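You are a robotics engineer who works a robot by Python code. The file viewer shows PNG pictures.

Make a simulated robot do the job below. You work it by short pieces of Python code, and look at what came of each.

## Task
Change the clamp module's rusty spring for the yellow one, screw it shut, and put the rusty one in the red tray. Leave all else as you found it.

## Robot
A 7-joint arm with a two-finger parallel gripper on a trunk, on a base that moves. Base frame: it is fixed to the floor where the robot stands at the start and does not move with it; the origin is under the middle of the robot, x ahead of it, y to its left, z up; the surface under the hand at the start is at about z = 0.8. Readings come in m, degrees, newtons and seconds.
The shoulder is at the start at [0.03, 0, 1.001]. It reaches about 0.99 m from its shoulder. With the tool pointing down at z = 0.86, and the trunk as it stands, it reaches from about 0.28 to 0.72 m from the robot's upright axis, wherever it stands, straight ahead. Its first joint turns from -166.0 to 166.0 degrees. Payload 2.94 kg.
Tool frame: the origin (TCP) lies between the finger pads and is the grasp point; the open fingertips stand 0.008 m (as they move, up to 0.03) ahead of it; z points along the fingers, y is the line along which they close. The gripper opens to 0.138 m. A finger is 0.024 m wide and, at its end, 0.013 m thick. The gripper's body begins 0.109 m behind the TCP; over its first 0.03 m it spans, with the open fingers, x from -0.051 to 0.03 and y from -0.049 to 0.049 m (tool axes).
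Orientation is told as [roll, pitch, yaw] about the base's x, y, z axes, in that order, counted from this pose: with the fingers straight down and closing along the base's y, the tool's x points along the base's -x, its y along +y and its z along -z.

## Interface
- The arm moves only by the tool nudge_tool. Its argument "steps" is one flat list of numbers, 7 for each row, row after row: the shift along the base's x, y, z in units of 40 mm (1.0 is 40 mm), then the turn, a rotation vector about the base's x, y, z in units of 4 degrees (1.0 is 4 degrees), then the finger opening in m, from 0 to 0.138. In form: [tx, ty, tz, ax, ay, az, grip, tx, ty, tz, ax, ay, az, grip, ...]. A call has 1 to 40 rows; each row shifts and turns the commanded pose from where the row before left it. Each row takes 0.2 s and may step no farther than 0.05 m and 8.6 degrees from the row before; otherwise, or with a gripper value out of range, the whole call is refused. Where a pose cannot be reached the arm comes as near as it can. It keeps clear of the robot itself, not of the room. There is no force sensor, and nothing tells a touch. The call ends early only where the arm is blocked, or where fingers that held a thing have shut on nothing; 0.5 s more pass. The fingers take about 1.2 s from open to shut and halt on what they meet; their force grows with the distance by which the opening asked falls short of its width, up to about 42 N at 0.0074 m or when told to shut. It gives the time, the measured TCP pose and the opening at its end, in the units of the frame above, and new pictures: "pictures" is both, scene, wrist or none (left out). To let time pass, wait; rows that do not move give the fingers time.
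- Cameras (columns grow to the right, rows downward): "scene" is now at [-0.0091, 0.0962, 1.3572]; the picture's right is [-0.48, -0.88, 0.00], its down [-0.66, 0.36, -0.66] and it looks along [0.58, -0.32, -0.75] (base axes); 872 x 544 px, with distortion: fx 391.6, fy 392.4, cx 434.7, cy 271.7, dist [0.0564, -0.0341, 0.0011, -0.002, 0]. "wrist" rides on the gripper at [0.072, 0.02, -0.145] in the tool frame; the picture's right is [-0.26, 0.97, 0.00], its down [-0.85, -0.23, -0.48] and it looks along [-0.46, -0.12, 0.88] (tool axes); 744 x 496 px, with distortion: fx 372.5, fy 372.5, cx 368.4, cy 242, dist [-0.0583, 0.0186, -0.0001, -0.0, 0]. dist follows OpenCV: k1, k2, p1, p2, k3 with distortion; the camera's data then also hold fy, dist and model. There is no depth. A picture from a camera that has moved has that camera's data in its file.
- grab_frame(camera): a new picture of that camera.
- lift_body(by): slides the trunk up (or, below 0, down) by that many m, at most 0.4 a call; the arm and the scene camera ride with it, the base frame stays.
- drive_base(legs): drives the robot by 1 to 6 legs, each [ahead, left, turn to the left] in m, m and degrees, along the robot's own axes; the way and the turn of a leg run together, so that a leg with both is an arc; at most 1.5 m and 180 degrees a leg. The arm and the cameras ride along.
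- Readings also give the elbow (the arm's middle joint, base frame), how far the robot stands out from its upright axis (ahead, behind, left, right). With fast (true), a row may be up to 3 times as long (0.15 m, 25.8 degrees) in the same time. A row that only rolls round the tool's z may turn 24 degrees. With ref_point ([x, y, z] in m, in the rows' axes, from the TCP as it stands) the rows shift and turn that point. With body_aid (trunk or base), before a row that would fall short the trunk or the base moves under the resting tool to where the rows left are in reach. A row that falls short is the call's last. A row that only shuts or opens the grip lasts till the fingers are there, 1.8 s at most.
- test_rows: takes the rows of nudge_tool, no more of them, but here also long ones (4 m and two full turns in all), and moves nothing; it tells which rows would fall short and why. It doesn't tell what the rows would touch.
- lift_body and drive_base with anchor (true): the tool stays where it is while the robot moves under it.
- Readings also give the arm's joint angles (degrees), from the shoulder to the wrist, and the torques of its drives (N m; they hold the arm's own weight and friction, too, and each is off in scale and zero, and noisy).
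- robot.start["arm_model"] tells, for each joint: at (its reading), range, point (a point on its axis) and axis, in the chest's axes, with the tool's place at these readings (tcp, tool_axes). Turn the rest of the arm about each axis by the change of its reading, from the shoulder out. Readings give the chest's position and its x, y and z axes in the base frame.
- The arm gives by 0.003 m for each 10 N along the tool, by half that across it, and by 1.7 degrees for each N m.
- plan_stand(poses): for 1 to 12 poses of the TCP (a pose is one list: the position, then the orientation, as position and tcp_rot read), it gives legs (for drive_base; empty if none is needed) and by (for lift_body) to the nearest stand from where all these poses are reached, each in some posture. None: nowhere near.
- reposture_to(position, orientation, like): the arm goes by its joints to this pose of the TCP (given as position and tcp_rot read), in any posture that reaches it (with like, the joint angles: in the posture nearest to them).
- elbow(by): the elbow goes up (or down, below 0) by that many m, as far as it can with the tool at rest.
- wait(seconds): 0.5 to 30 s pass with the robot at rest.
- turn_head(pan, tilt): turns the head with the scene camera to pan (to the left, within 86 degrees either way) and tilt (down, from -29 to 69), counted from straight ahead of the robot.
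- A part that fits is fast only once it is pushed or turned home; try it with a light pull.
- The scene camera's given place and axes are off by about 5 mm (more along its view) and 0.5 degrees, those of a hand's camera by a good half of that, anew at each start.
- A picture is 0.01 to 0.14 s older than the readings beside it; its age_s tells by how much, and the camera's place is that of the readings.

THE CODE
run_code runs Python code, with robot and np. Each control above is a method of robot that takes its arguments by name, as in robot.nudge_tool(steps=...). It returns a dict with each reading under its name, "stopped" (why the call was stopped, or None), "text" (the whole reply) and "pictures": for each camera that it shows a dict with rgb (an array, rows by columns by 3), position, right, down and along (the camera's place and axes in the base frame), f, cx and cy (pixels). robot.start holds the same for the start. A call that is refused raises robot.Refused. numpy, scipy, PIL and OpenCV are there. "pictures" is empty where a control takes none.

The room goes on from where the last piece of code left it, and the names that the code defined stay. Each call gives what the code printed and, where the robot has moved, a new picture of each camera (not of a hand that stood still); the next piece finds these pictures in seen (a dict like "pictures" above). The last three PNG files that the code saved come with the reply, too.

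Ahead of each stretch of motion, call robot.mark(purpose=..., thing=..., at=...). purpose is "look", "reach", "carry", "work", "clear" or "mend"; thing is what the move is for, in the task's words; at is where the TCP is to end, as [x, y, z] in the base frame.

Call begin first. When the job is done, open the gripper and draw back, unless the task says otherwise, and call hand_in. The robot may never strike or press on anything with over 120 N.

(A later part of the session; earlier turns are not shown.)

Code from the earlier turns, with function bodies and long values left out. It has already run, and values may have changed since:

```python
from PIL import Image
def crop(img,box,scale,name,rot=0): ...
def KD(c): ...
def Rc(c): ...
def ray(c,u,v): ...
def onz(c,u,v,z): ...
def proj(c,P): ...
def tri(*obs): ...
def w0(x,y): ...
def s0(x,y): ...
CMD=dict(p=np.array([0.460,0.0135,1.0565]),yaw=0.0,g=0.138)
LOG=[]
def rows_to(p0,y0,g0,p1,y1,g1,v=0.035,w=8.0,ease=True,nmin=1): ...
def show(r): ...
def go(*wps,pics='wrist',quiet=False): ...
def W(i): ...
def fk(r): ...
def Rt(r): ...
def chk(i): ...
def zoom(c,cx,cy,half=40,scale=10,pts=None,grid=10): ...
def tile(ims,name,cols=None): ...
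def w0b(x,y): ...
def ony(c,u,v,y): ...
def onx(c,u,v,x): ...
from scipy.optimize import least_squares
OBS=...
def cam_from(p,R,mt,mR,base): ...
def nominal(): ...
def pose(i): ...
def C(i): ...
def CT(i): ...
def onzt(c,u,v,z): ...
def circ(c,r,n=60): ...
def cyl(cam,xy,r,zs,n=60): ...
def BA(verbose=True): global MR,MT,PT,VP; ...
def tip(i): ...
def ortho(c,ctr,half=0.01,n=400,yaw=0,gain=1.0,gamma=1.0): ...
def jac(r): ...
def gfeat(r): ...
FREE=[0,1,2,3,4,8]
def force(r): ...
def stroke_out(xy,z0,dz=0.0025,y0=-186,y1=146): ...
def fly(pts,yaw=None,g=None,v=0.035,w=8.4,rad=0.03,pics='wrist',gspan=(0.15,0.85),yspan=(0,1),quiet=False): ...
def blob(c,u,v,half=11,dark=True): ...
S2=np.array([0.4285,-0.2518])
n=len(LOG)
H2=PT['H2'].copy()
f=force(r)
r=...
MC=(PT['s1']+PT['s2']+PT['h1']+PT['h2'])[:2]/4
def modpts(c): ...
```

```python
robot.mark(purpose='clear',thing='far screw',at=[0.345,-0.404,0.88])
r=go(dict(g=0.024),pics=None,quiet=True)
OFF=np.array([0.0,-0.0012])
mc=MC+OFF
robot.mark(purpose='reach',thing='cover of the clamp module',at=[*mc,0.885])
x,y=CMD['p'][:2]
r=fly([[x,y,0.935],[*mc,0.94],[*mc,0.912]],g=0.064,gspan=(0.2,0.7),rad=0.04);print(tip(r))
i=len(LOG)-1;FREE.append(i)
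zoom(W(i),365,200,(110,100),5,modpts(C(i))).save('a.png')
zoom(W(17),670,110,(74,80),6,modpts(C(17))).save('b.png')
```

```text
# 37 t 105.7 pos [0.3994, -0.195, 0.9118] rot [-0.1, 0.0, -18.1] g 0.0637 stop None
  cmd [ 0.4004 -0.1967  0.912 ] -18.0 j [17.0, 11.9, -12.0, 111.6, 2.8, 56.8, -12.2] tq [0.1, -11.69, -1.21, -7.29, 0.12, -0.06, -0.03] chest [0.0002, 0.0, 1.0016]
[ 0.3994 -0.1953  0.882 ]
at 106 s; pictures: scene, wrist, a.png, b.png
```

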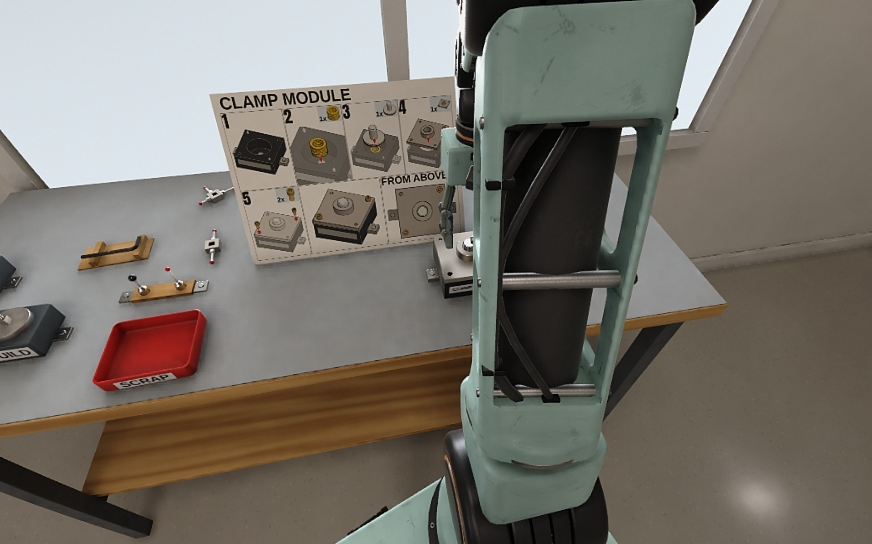

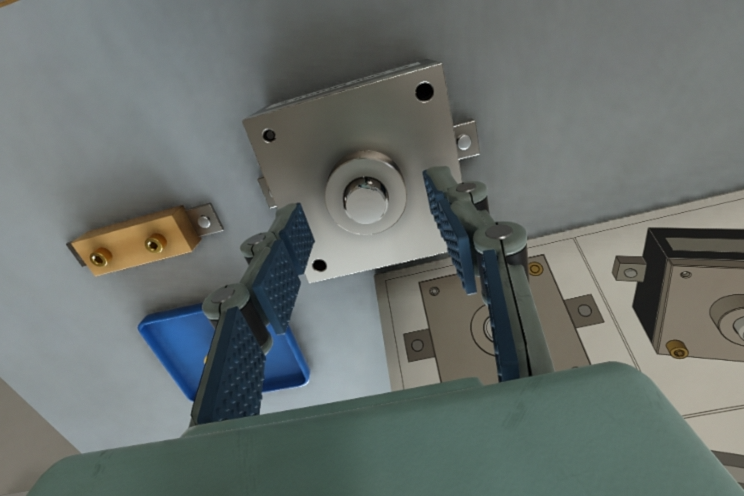

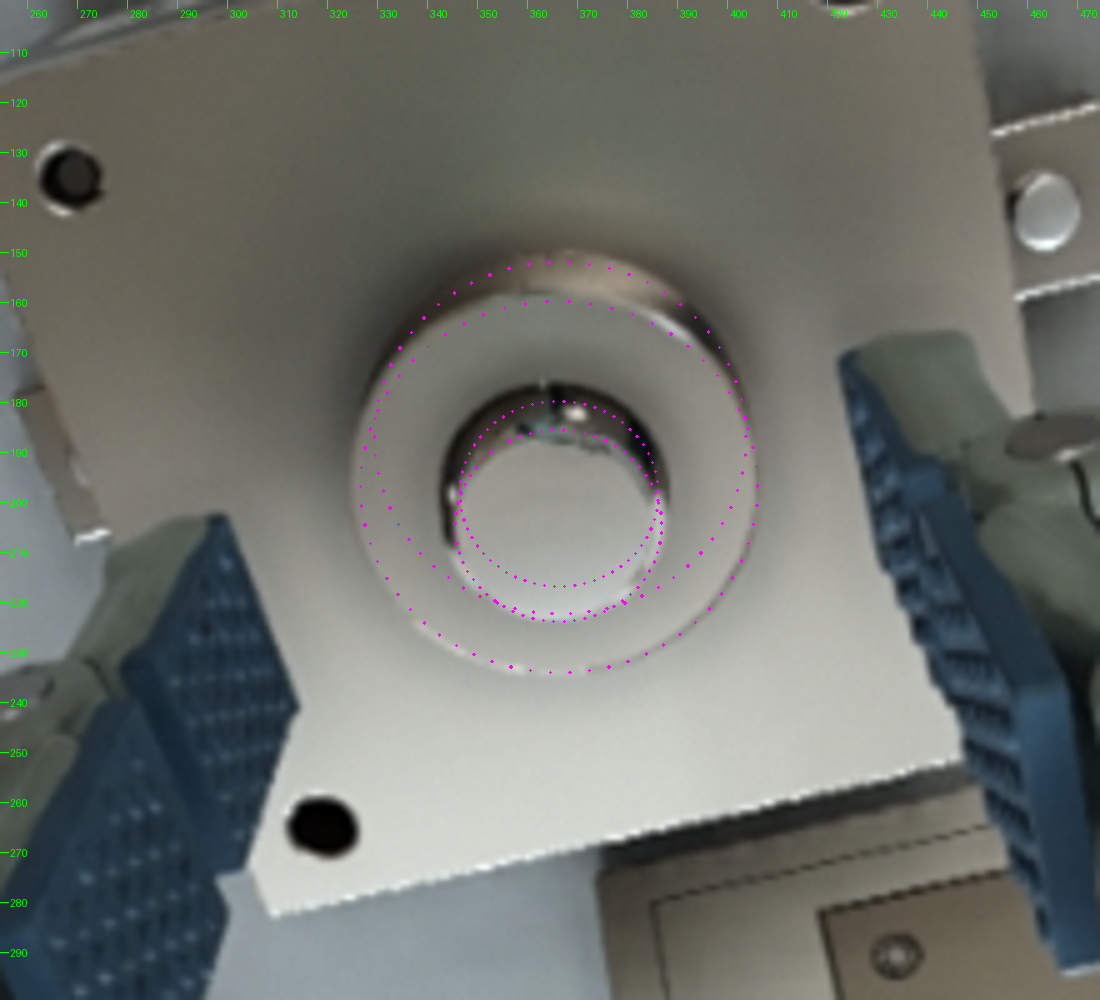

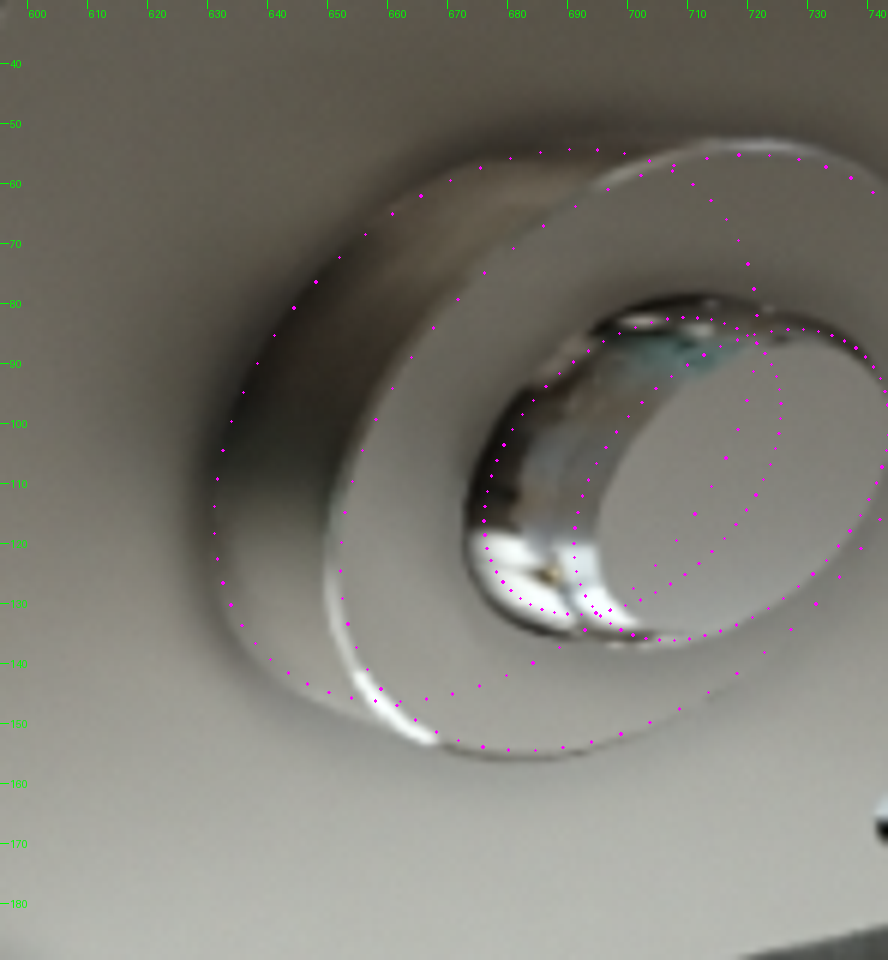

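```python
mc=MC+np.array([0.0003,-0.0012])
r=go(dict(p=[*mc,0.8842],v=0.015),dict(g=0.0));print(force(r),tip(r));ICOV=len(LOG)-1
robot.mark(purpose='carry',thing='cover, to a free spot on the bench',at=[0.466,0.073,0.84])
r=go(dict(d=[0,0,0.010],v=0.005,ease=False));f=force(r);print(f,tip(r))
if f[2]<16:
    r=go(dict(z=0.94,v=0.015),pics='both');print(force(r),tip(r))
    zoom(r['pictures']['scene'],460,245,(50,55),9).save('b.png')
Image.fromarray(W(ICOV)['rgb']).save('a.png')
```

```text
# 38 t 107.7 pos [0.4003, -0.1949, 0.8843] rot [-0.2, -0.1, -18.0] g 0.046 stop None
  cmd [ 0.4007 -0.1967  0.8842] -18.0 j [17.3, 14.2, -11.9, 113.6, 3.5, 52.5, -12.9] tq [-0.71, -12.06, -1.3, -7.1, -0.17, -0.03, 0.19] chest [0.0, 0.0001, 1.0015]
[-0.5 -0.5  0.2] [ 0.4005 -0.1951  0.8543]
# 39 t 108.5 pos [0.401, -0.1951, 0.8908] rot [-0.2, 0.0, -18.0] g 0.0456 stop None
  cmd [ 0.4007 -0.1967  0.8942] -18.0 j [17.2, 13.6, -11.9, 113.1, 3.3, 53.5, -12.7] tq [-0.34, -16.23, -1.19, -10.62, 0.1, 0.03, 0.03] chest [0.0004, -0.0001, 1.0014]
[-0.2  0.4 11.3] [ 0.4012 -0.1954  0.8607]
# 40 t 109.7 pos [0.4015, -0.1948, 0.9398] rot [-0.2, 0.0, -18.0] g 0.0456 stop None
  cmd [ 0.4007 -0.1967  0.94  ] -18.0 j [16.8, 10.0, -12.1, 109.0, 2.3, 61.1, -11.8] tq [-0.14, -15.01, -1.32, -11.06, 0.0, -0.07, -0.02] chest [0.0005, -0.0001, 1.0015]
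[-0.1 -0.1  9.8] [ 0.4017 -0.1951  0.9096]
at 110 s; pictures: scene, wrist, b.png, a.png
```

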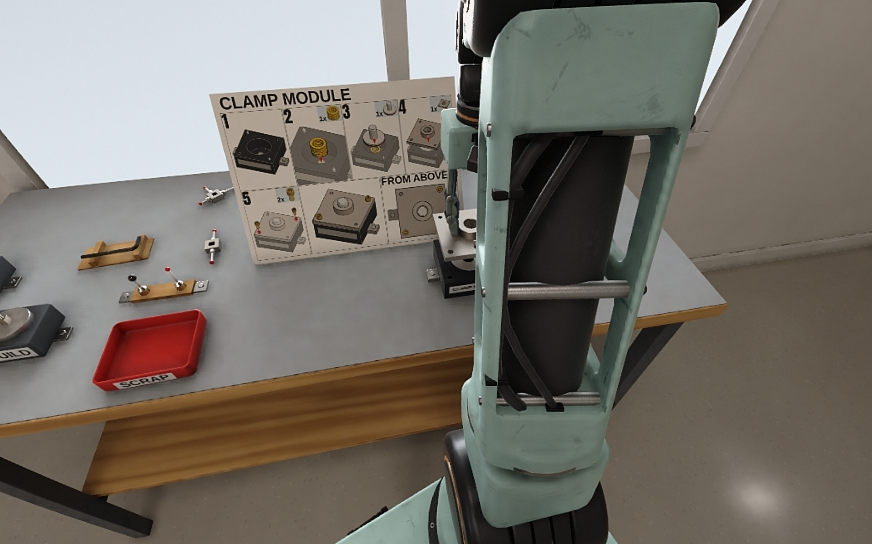

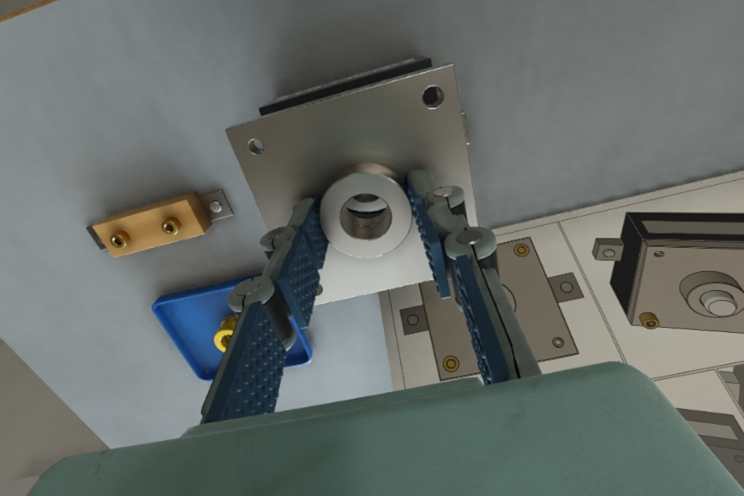

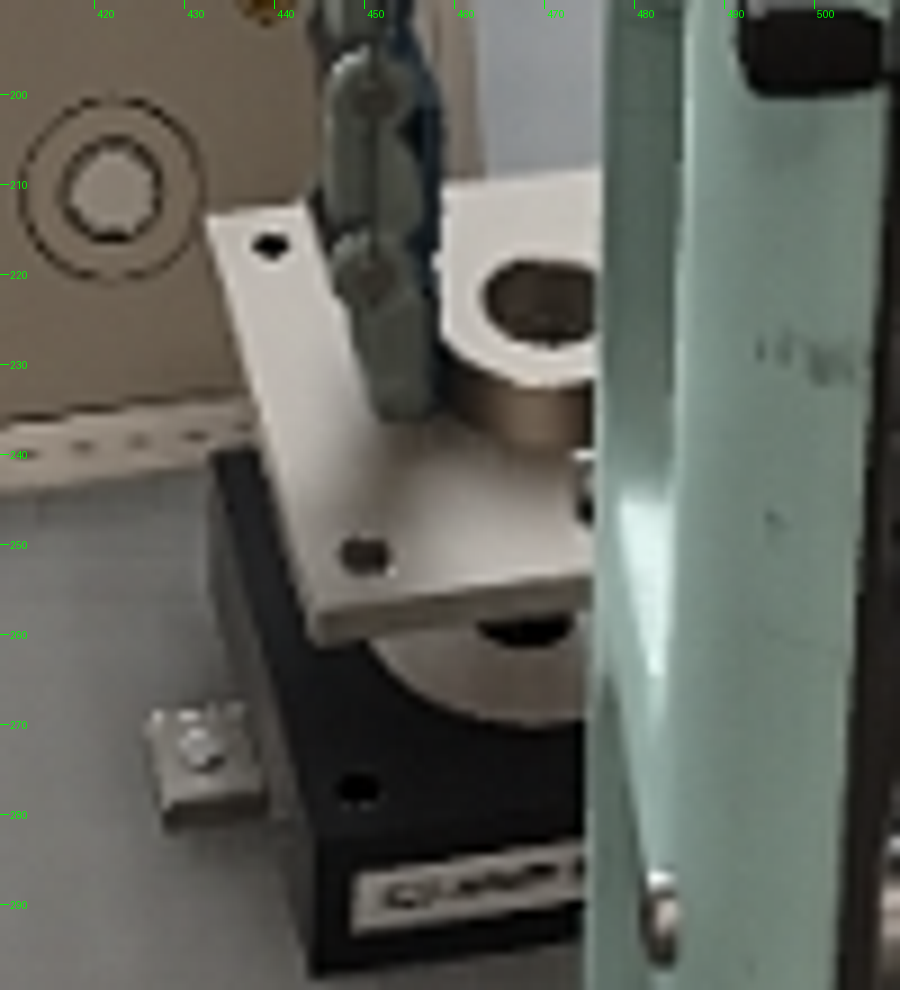

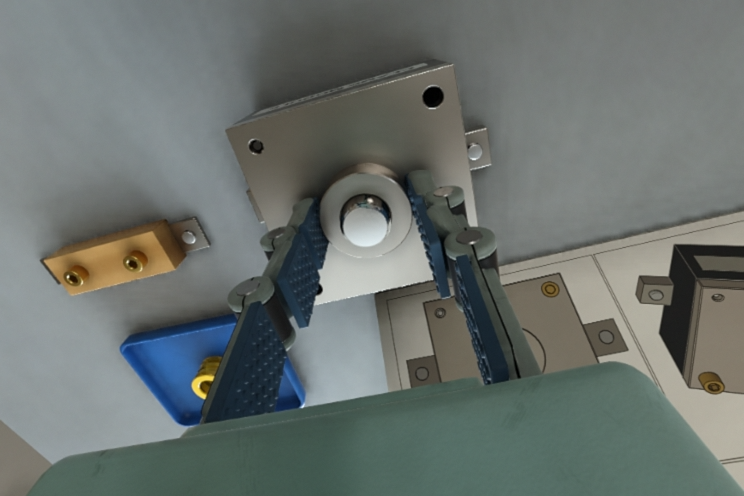

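```python
COV=np.array([0.466,0.073])
r=fly([[0.425,-0.10,0.94],[*COV,0.90],[*COV,0.846]],v=0.028,rad=0.04,pics=None);f=force(r);print(f,tip(r))
def down_until(fz,zmin,step=0.002,first=None):
    while True:
        z=max(zmin,CMD['p'][2]-step if first is None else first);first=None
        r=go(dict(z=z,v=0.004,ease=False),quiet=True);f=force(r);print(len(LOG)-1,round(z,4),f,tip(r))
        if f[2]<fz or z<=zmin+1e-6 or r['stopped']: return r
r=down_until(3,0.833,first=0.838)
```

```text
# 41 t 113.0 pos [0.4666, 0.0755, 0.8459] rot [-0.2, 0.0, -18.0] g 0.0456 stop None
  cmd [0.466 0.073 0.846] -18.0 j [-8.2, 20.6, 1.9, 111.5, -1.1, 47.9, 28.8] tq [-0.39, -17.31, -0.57, -10.31, 0.02, -0.03, 0.0] chest [0.0005, 0.0002, 1.0015]
[-0.1 -0.  10.7] [0.4659 0.075  0.8154]
42 0.838 [-1.1 -1.1  3.8] [0.4665 0.0746 0.8104]
43 0.836 [-0.   1.6 -3.8] [0.4663 0.0742 0.8103]
at 114 s; pictures: scene, wrist
```

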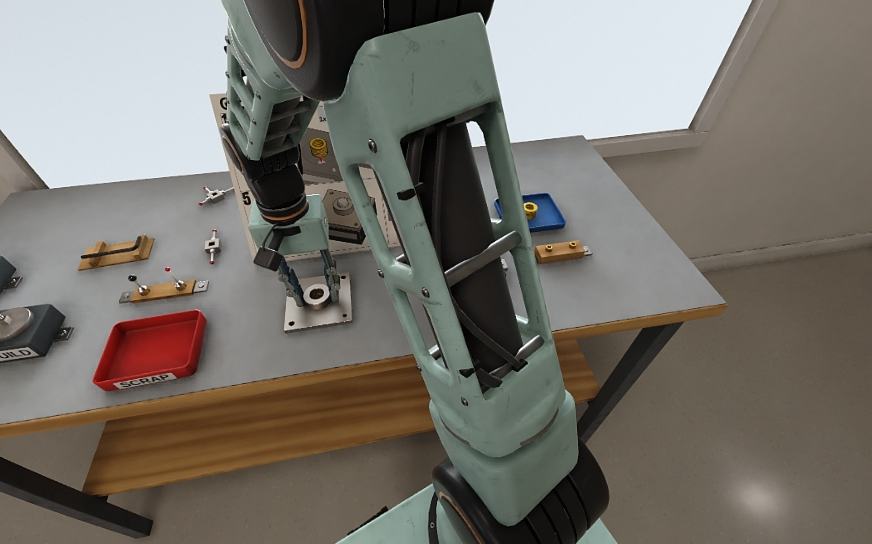

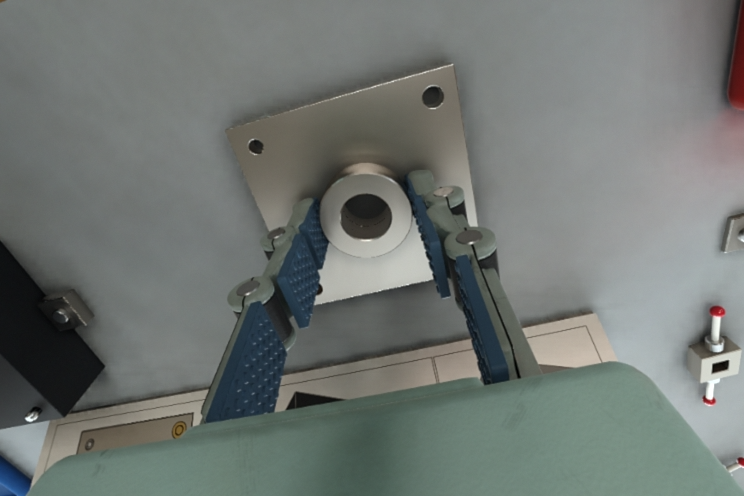

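```python
robot.mark(purpose='clear',thing='cover',at=[*COV,0.88])
r=go(dict(z=0.8385,g=0.060),dict(g=0.060),pics=None,quiet=True)
robot.mark(purpose='reach',thing='piston of the clamp module',at=[*mc,0.885])
r=fly([[*COV,0.92],[0.41,-0.15,0.945],[*mc,0.94],[*mc,0.92]],g=0.044,gspan=(0.3,0.8),rad=0.04);print(tip(r))
i=len(LOG)-1;FREE.append(i)
def modpts(c): return np.vstack([cyl(c,MC,.032,[.8443]),cyl(c,MC,.011,[.8443,.8775])])
zoom(W(i),365,170,(130,120),4,modpts(C(i))).save('a.png')
```

```text
# 45 t 117.5 pos [0.3992, -0.1956, 0.9197] rot [0.1, 0.0, -17.9] g 0.0426 stop None
  cmd [ 0.4007 -0.1967  0.92  ] -18.0 j [16.9, 11.3, -12.4, 110.8, 2.9, 58.3, -12.6] tq [-0.65, -12.05, -1.2, -7.31, -0.07, -0.14, 0.03] chest [0.0001, 0.0001, 1.0016]
[ 0.399  -0.1956  0.8903]
at 117 s; pictures: scene, wrist, a.png
```

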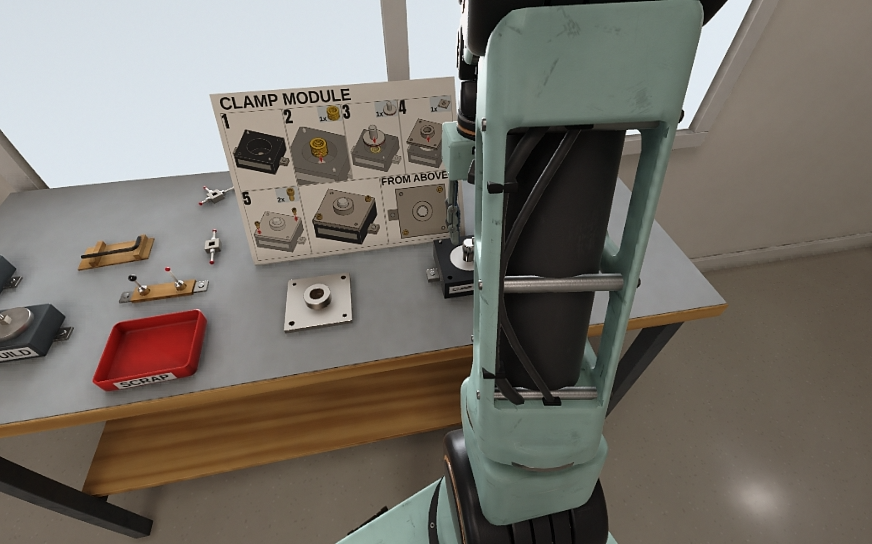

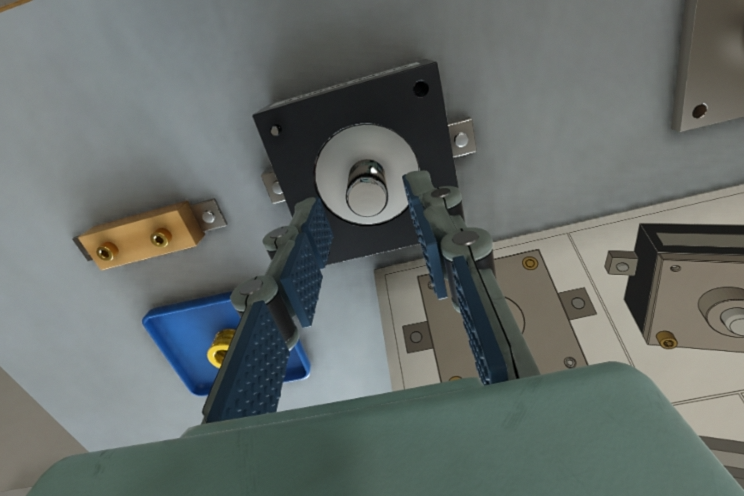

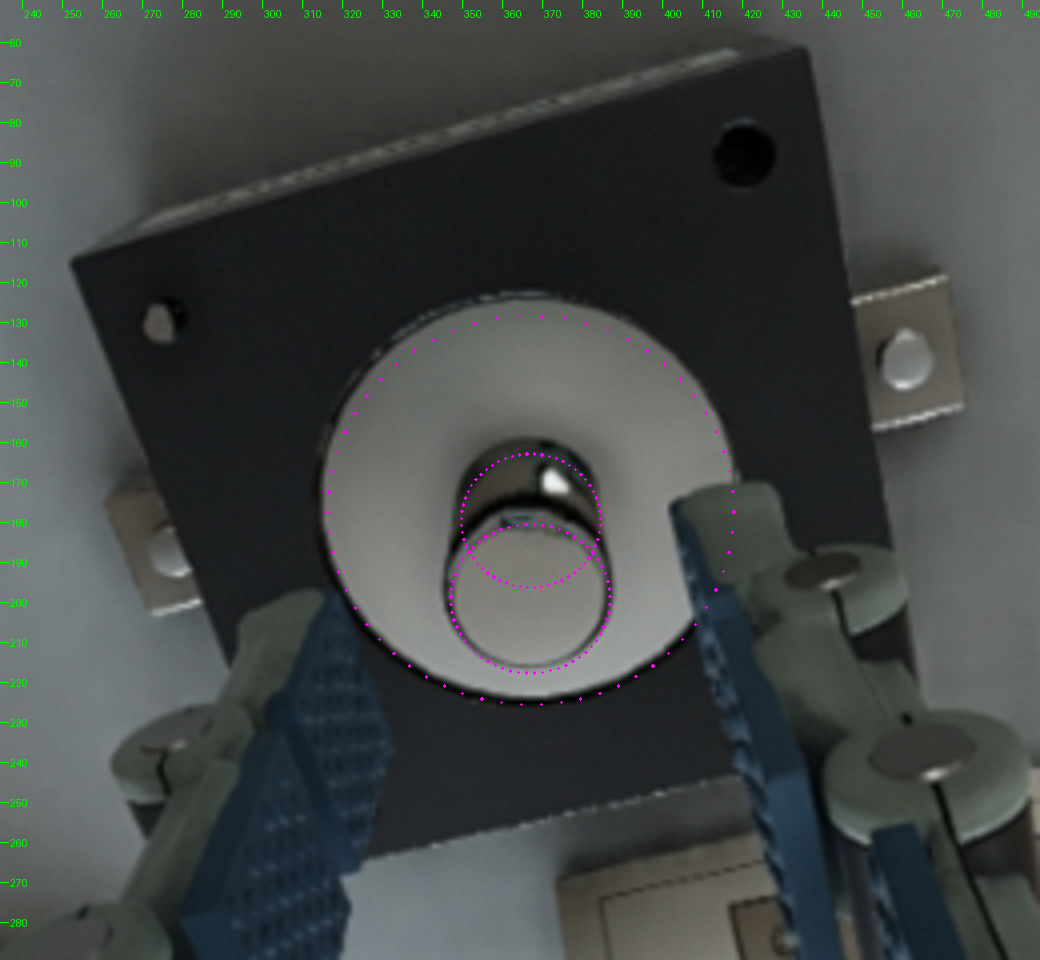

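```python
r=go(dict(z=0.886,v=0.015),dict(g=0.0));print(force(r),tip(r));IPIS=len(LOG)-1
PIS=np.array([0.425,-0.045])
robot.mark(purpose='carry',thing='piston, to a free spot on the bench',at=[*PIS,0.855])
r=go(dict(d=[0,0,0.008],v=0.004,ease=False));f=force(r);print(f,tip(r))
if f[2]<16:
    r=go(dict(z=0.935,v=0.015),pics='both');print(force(r),tip(r))
    zoom(r['pictures']['scene'],460,245,(50,55),9).save('b.png')
Image.fromarray(W(IPIS)['rgb']).save('a.png')
```

```text
# 46 t 119.2 pos [0.4007, -0.1945, 0.8863] rot [0.0, 0.0, -17.9] g 0.0237 stop None
  cmd [ 0.4007 -0.1967  0.886 ] -18.0 j [17.1, 14.0, -12.1, 113.5, 3.6, 52.8, -13.2] tq [-0.43, -11.94, -1.09, -7.07, 0.11, -0.04, -0.02] chest [0.0, 0.0001, 1.0015]
[ 0.   0.4 -0.1] [ 0.4005 -0.195   0.8567]
# 47 t 120.0 pos [0.3997, -0.1942, 0.8931] rot [0.0, 0.0, -17.8] g 0.0237 stop None
  cmd [ 0.4007 -0.1967  0.894 ] -18.0 j [17.0, 13.4, -12.2, 113.0, 3.4, 53.9, -13.1] tq [-0.2, -12.67, -1.25, -8.38, 0.06, 0.04, -0.01] chest [0.0001, 0.0, 1.0015]
[-0.3  0.3  3.4] [ 0.4001 -0.1949  0.8634]
# 48 t 121.2 pos [0.4, -0.1952, 0.9355] rot [0.0, 0.0, -17.9] g 0.0237 stop None
  cmd [ 0.4007 -0.1967  0.935 ] -18.0 j [16.6, 10.1, -12.4, 109.6, 2.4, 60.5, -12.2] tq [-0.26, -11.78, -1.15, -8.24, 0.03, -0.12, -0.02] chest [0.0001, 0.0, 1.0015]
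[ 0.1 -0.1  1.3] [ 0.3998 -0.1949  0.9053]
at 121 s; pictures: scene, wrist, b.png, a.png
```

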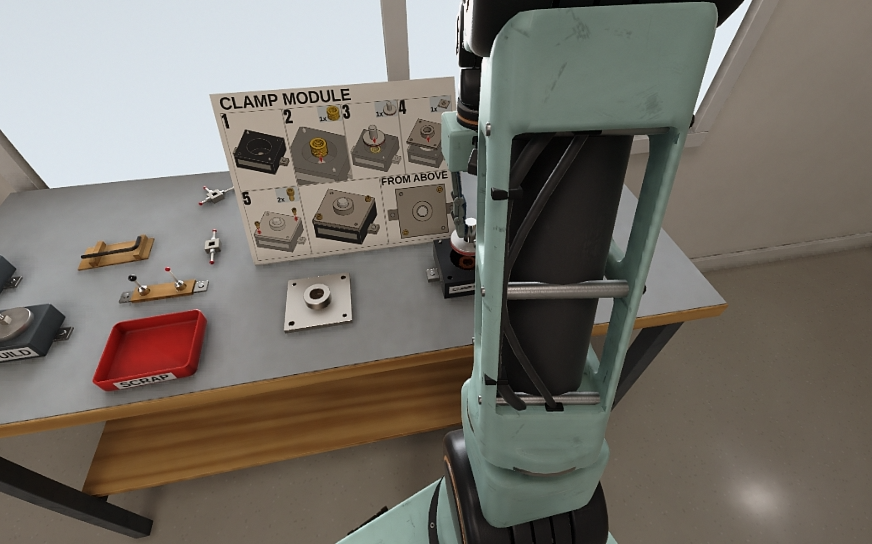

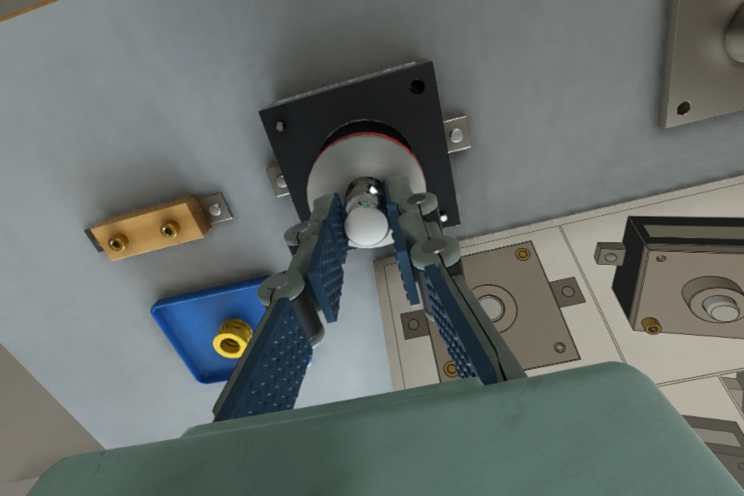

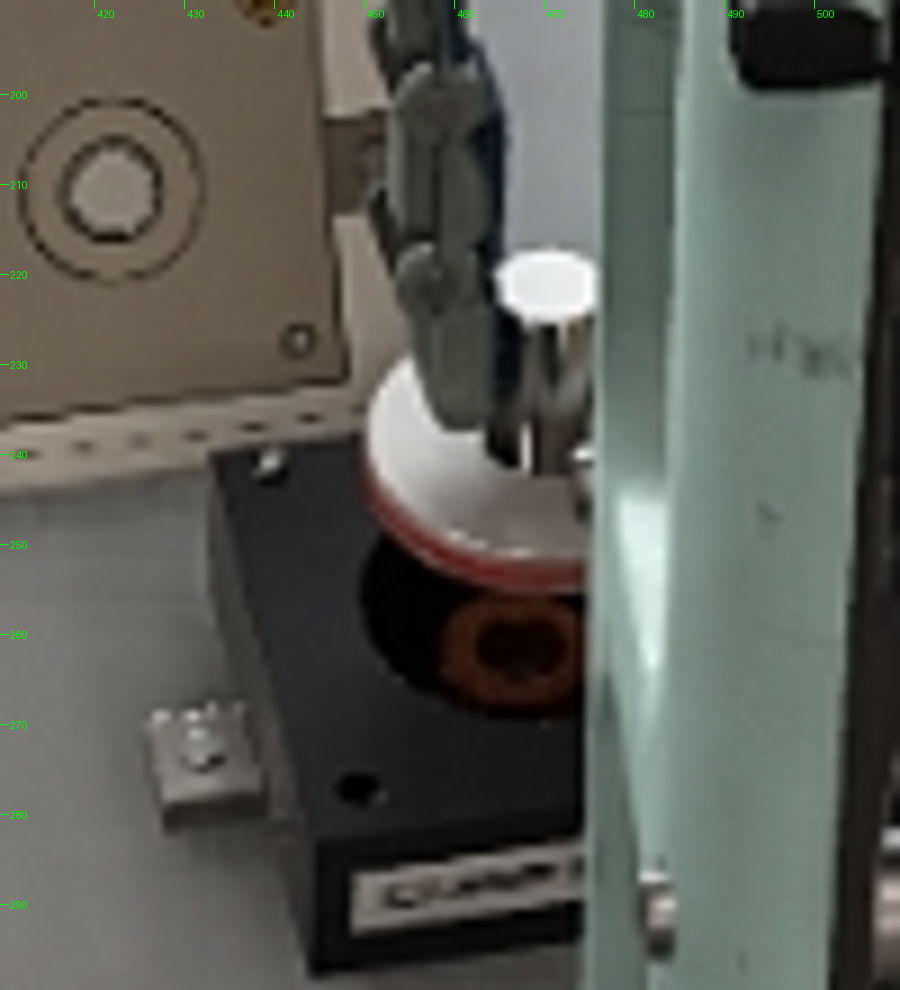

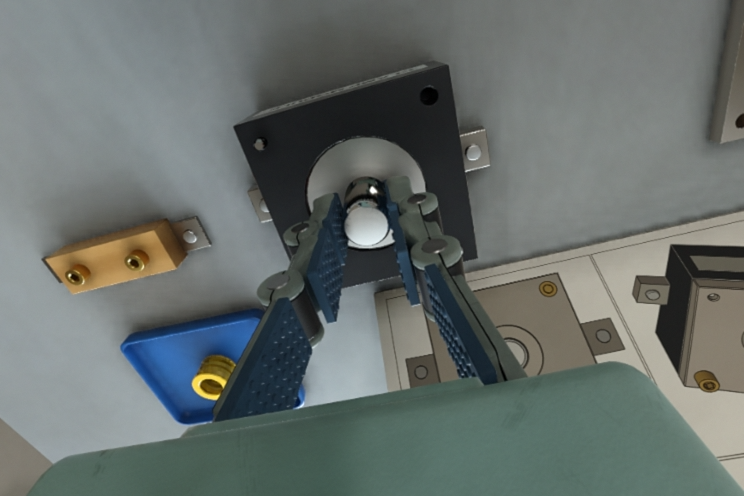

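```python
r=fly([[*PIS,0.93],[*PIS,0.861]],v=0.028,rad=0.05,pics=None);f=force(r);print(f,tip(r))
r=down_until(-1.0,0.845,first=0.854)
IPIS2=len(LOG)-1
```

```text
# 49 t 123.5 pos [0.4225, -0.044, 0.8593] rot [0.0, 0.0, -17.8] g 0.0237 stop None
  cmd [ 0.425 -0.045  0.861] -18.0 j [3.1, 13.1, -3.7, 119.5, 1.1, 47.4, 10.4] tq [0.13, -12.57, -1.07, -7.42, 0.1, -0.08, -0.04] chest [0.0002, 0.0001, 1.0015]
[-0.   0.1  2.5] [ 0.4229 -0.0441  0.83  ]
50 0.854 [ 1.8 -0.2 -5.1] [ 0.4247 -0.0442  0.8266]
at 124 s; pictures: scene, wrist
```

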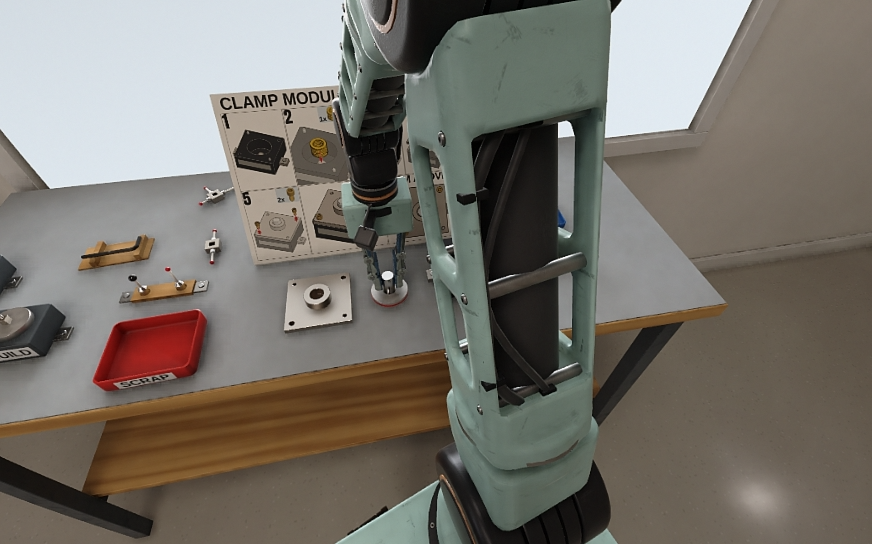

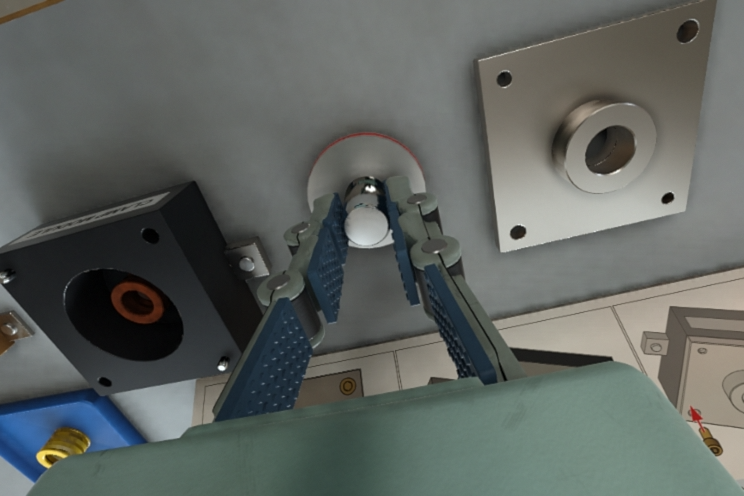

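```python
robot.mark(purpose='clear',thing='piston',at=[*PIS,0.90])
r=go(dict(g=0.036),pics=None,quiet=True)
robot.mark(purpose='reach',thing='rusty spring',at=[*mc,0.853])
r=fly([[*PIS,0.915],[*mc,0.915],[*mc,0.888]],rad=0.025,v=0.03,pics='both');print(tip(r))
i=len(LOG)-1;FREE.append(i)
def modpts(c): return np.vstack([cyl(c,MC,.034,[.8443]),cyl(c,MC,.016,[.830])])
def bright(c,gam=0.55): return (255*(c['rgb']/255)**gam).astype(np.uint8)
zoom(bright(W(i)),365,205,(85,75),7,modpts(C(i))).save('a.png')
zoom(bright(W(IPIS2)),125,312,(75,60),7,modpts(C(IPIS2))).save('b.png')
tile([zoom(W(k),*proj(C(k),PT['spr']-[0,0,.01])[0],40,6,cyl(C(k),PT['spr'],.016,[.803,PT['spr'][2]],40)) for k in (2,17,18,31,46,48)],'c.png',3)
```

```text
# 52 t 127.4 pos [0.3993, -0.193, 0.8866] rot [0.0, 0.0, -17.8] g 0.0359 stop None
  cmd [ 0.4007 -0.1967  0.888 ] -18.0 j [17.3, 13.9, -11.8, 113.4, 3.5, 53.1, -13.0] tq [-0.5, -11.79, -1.21, -7.07, -0.08, -0.14, 0.05] chest [0.0, 0.0001, 1.0016]
[ 0.3997 -0.1938  0.8571]
at 127 s; pictures: scene, wrist, a.png, b.png, c.png
```

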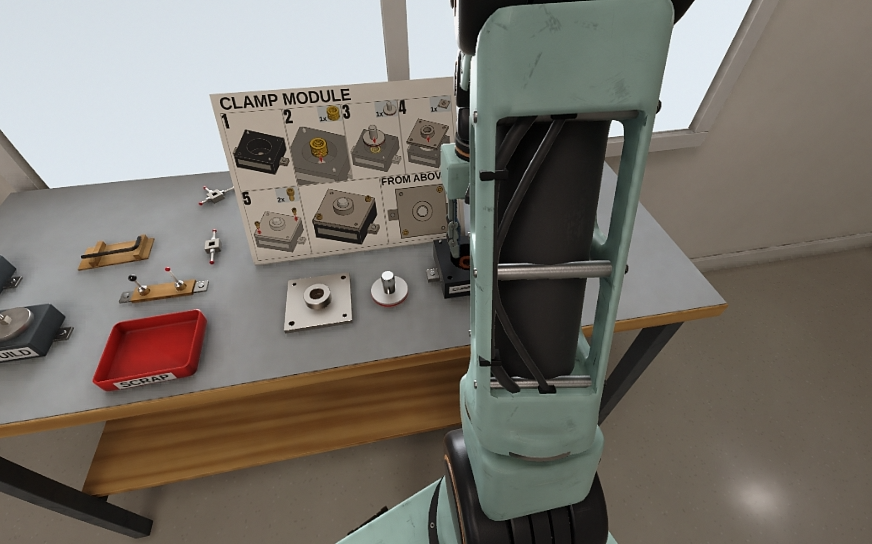

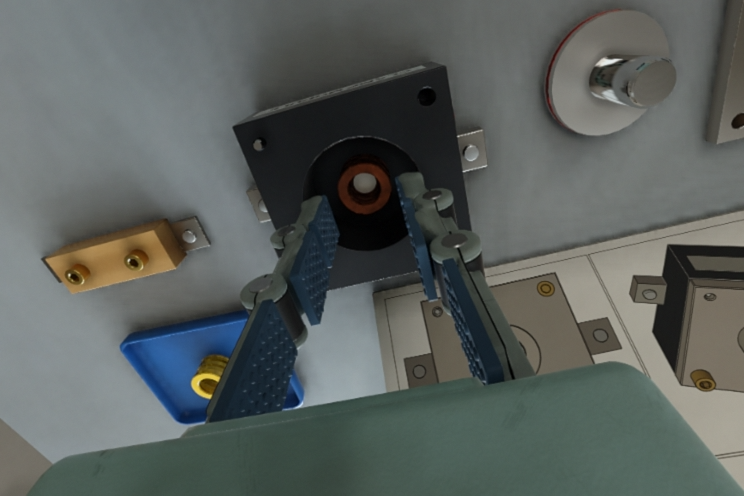

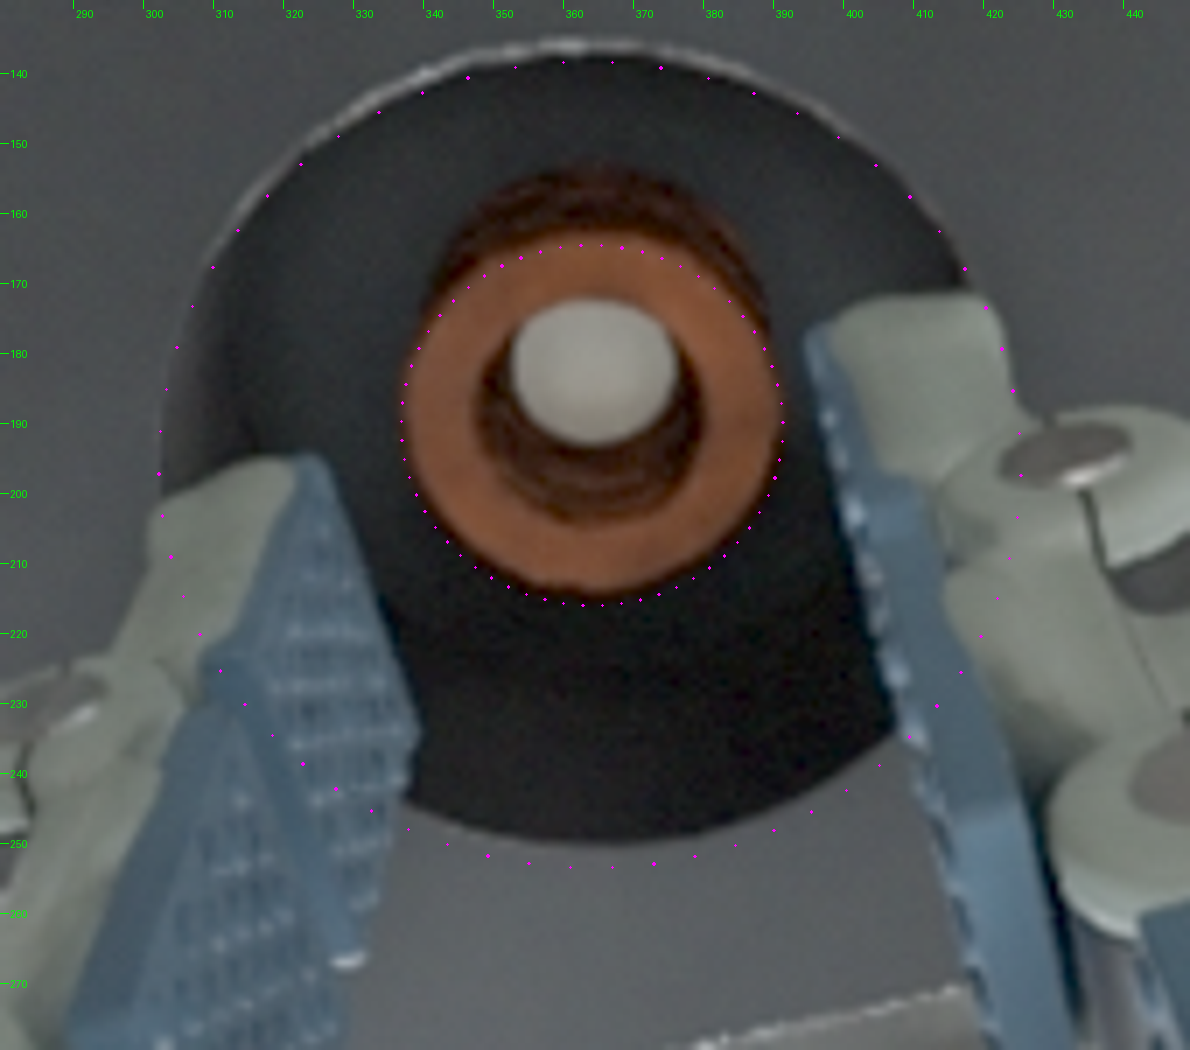

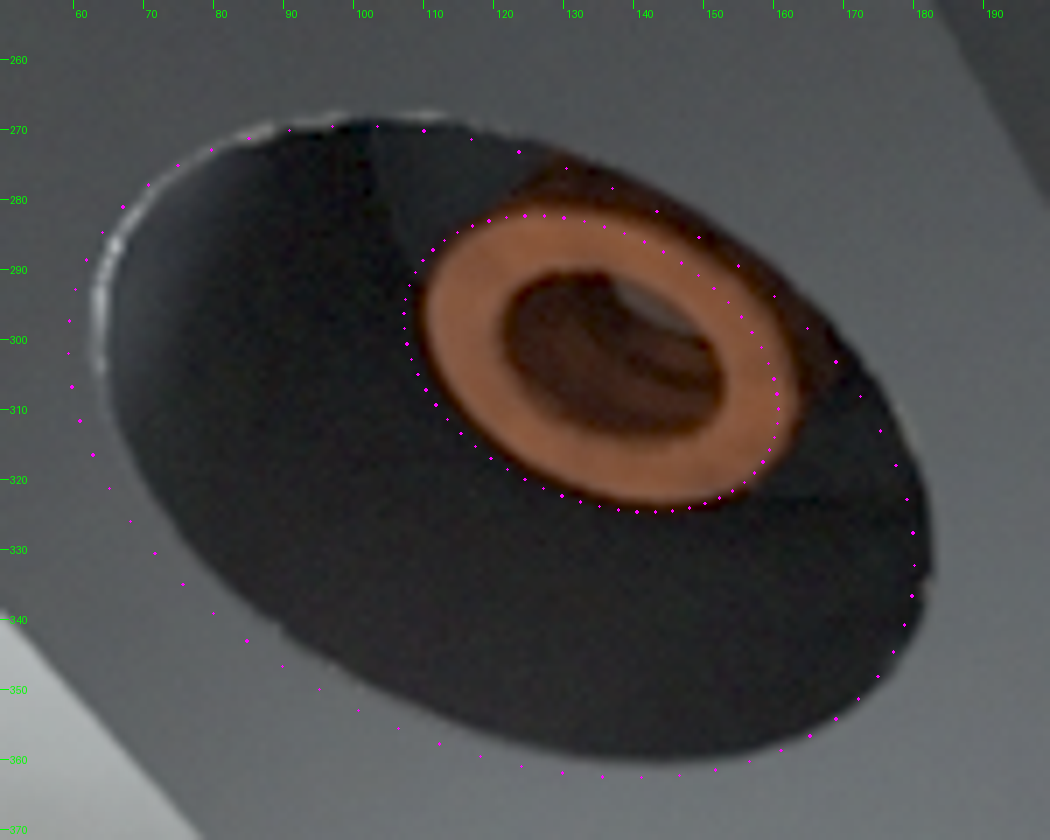

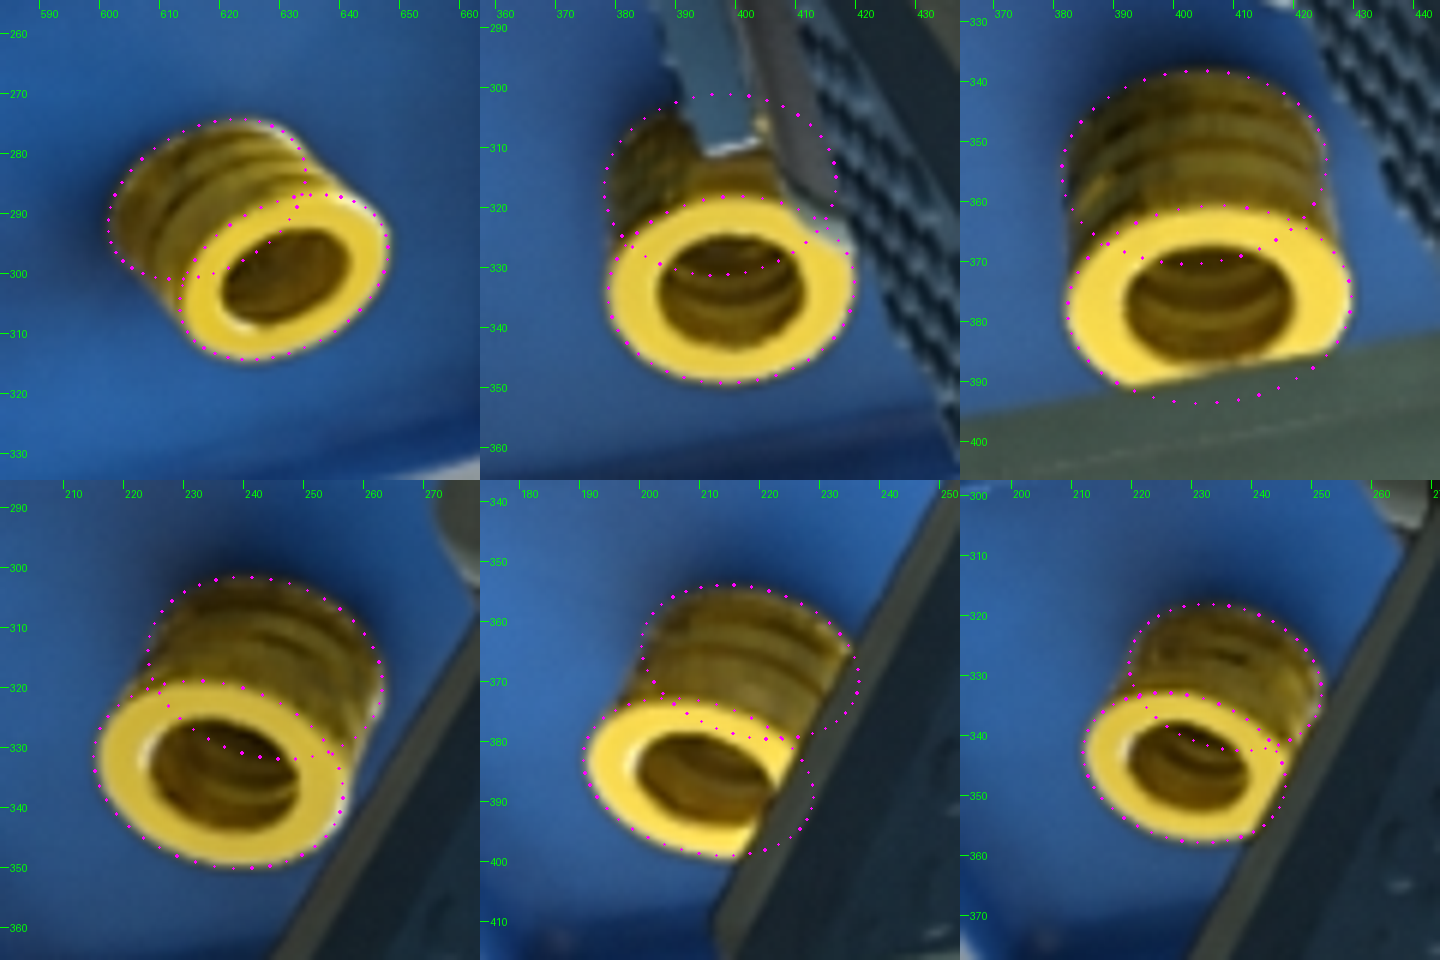

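```python
from scipy.ndimage import map_coordinates
def edgepts(c,ctr,rad,chan,sign,n=72,span=0.003,angs=None):
    im=chan(c['rgb'].astype(float));out=[]
    for a in (np.linspace(0,360,n,endpoint=False) if angs is None else angs):
        rr=np.linspace(rad-span,rad+span,61)
        P=np.array(ctr)+np.c_[rr*np.cos(np.radians(a)),rr*np.sin(np.radians(a)),0*rr];uv=proj(c,P)
        v=map_coordinates(im,[uv[:,1],uv[:,0]],order=3,mode='nearest',prefilter=False);g=np.gradient(v)*sign;k=g.argmax()
        if 2<k<58: out.append([*uv[k],g[k]])
    out=np.array(out);return out[out[:,2]>0.35*np.median(out[:,2]),:2]
def fitc(c,uv,z):
    P=np.array([onz(c,*q,z)[:2] for q in uv])*1000
    m=P.mean(0);f=least_squares(lambda x:np.linalg.norm(P-x[:2],axis=1)-x[2],[*m,np.linalg.norm(P-m,axis=1).mean()],loss='soft_l1',f_scale=.3)
    f=least_squares(lambda x:np.linalg.norm(P-x[:2],axis=1)-x[2],f.x,loss='cauchy',f_scale=.15)
    return np.r_[f.x[:2]/1000,z],f.x[2]/1000,np.median(np.abs(f.fun))
def findc(c,ctr,rad,chan,sign,**kw):
    p,R,e=fitc(c,edgepts(c,ctr,rad,chan,sign,**kw),ctr[2])
    kw['span']=0.0015
    p,R,e=fitc(c,edgepts(c,p,R,chan,sign,**kw),ctr[2])
    return p,round(R,5),round(e,2),tuple(proj(c,p)[0].round(2))
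red=lambda a:a[...,0]-0.5*a[...,2];gray=lambda a:a.mean(2);lg=lambda a:np.log(a.mean(2)+8)
OBS['rust']={};OBS['bore']={};OBS['b1']={}
for k in (50,52):
    a=findc(C(k),[*MC,.8285],.016,red,-1);print(k,a);OBS['rust'][k]=a[3]
    a=findc(C(k),[*MC,.8425],.034,lg,1);print(k,a);OBS['bore'][k]=a[3]
for k in (45,46,48,50,52):
    a=findc(C(k),[*PT['s1'][:2],.8425],.0045,lg,1);print(k,a);OBS['b1'][k]=a[3]
    if k!=50:
        OBS['tab'][k]=blob(W(k),*proj(C(k),PT['tab'])[0],10,False);print(OBS['tab'][k],proj(C(k),PT['tab'])[0])
for k in (18,31,46,48):
    OBS['spr'][k]=findc(C(k),PT['spr'],.016,red,-1,span=.002)[3]
BA()
print('tip',tip(52))
print([ (onz(CT(52),*p,.030)[:2]*1000).round(1) for p in [(395,177),(404,171.8),(419,171.5),(422,176),(325,194.5),(313,195),(301.5,202)]])
print('knuckle',onx(CT(52),431.5,194,.0115),onx(CT(52),404,199,.012),onx(CT(52),313.5,223,.012))
```

```text
50 (array([ 0.4011, -0.1949,  0.8285]), np.float64(0.01574), np.float64(0.09), (np.float64(136.89), np.float64(303.17)))
50 (array([ 0.4012, -0.1947,  0.8425]), np.float64(0.0336), np.float64(0.13), (np.float64(124.36), np.float64(318.05)))
52 (array([ 0.3997, -0.1951,  0.8285]), np.float64(0.01557), np.float64(0.1), (np.float64(364.0), np.float64(189.02)))
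52 (array([ 0.3998, -0.1951,  0.8425]), np.float64(0.03351), np.float64(0.08), (np.float64(363.81), np.float64(197.93)))
45 (array([ 0.3717, -0.1403,  0.8425]), np.float64(0.00412), np.float64(0.1), (np.float64(420.69), np.float64(88.76)))
(461.69, 140.45) [462.5302 140.3773]
46 (array([ 0.3728, -0.1401,  0.8425]), np.float64(0.00426), np.float64(0.1), (np.float64(428.63), np.float64(95.86)))
(474.31, 155.12) [473.3067 151.6982]
48 (array([ 0.3725, -0.1402,  0.8425]), np.float64(0.00418), np.float64(0.12), (np.float64(417.07), np.float64(86.72)))
(456.82, 135.83) [456.948 135.278]
50 (array([ 0.3731, -0.1397,  0.8425]), np.float64(0.00413), np.float64(0.06), (np.float64(150.27), np.float64(235.6)))
52 (array([ 0.3719, -0.1398,  0.8425]), np.float64(0.00416), np.float64(0.1), (np.float64(426.65), np.float64(96.67)))
(472.21, 156.07) [471.808  153.8415]
mount [ 0.922   1.2346 -5.6461  0.0225  0.0229 -0.0665] sd [0.266  0.2186 0.3049 0.0457 0.0688 0.0662] [ 0.0732  0.0216 -0.1494] px rms 0.22069688992878636 [ 0.4 -0.3 -0.  -0.8 -0.4 -0.   0.5 -0.4 -0.  -1.  -0.8  0.  -0.9  0.4
 -0.1  0.9 -0.3  0.9 -0.1  0.3]
[[ 0.51  0.31 -0.31  0.04 -0.04  0.03]
 [ 0.68 -0.77  0.09 -0.02 -0.05 -0.01]
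 [ 0.02  0.01 -0.68  0.05  0.02 -0.03]
 [ 0.34 -0.2  -0.1   0.01 -0.03  0.  ]
 [ 0.04  0.05  0.4  -0.01 -0.    0.01]
 [-0.02  0.24  0.07  0.02  0.01 -0.01]
 [ 0.2  -0.13  0.16 -0.   -0.01  0.  ]
 [-0.4  -0.24  0.24  0.01  0.01  0.02]
 [-0.1  -0.19  0.12 -0.01  0.   -0.01]
 [ 0.39  0.3   0.32  0.02 -0.03 -0.02]
 [-0.83  0.21 -0.08 -0.04  0.03  0.04]
 [-0.19  0.22  0.35 -0.01 -0.02 -0.  ]
 [-0.73  0.14 -0.36  0.02  0.   -0.05]
 [ 0.1   0.05 -0.22 -0.    0.03  0.05]]
s1 [ 0.3726 -0.14    0.861 ] [0.19 0.2  0.57]
s2 [ 0.4287 -0.2509  0.8606] [0.19 0.19 0.42]
h1 [ 0.3451 -0.2238  0.8526] [0.17 0.18 0.43]
c1 [ 0.3305 -0.2309  0.8522] [0.24 0.25 0.57]
h2 [ 0.4558 -0.1674  0.8527] [0.18 0.18 0.47]
tab [ 0.4219 -0.1309  0.8125] [0.17 0.17 0.56]
tab2 [ 0.3691 -0.3249  0.8052] [0.25 0.3  0.59]
rod [ 0.4008 -0.1952  0.8785] [0.17 0.18 0.41]
spr [ 0.4768 -0.4011  0.8242] [0.38 0.4  0.58]
c4 [ 0.4353 -0.2627  0.8564] [0.32 1.18 1.67]
H1 [ 0.3589 -0.3564  0.8182] [0.27 0.35 0.59]
H2 [ 0.3439 -0.4018  0.8184] [0.29 0.4  0.62]
rust [ 0.3999 -0.1951  0.8279] [0.31 0.37 0.86]
bore [ 0.4001 -0.1952  0.8417] [0.31 0.37 0.81]
b1 [ 0.3721 -0.1397  0.8418] [0.21 0.17 0.71]
tip [ 0.3998 -0.1938  0.8569]
[array([11.9, 18.6]), array([13.3, 23.6]), array([11.6, 30.8]), array([ 8.9, 31.8]), array([ 12.1, -18.2]), array([ 13.5, -24.2]), array([ 11.4, -31.3])]
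knuckle [ 0.0115  0.0323 -0.0019] [ 0.012   0.0206 -0.0012] [ 0.012  -0.0199 -0.0027]
at 127 s; pictures: none, as the robot has not moved
```

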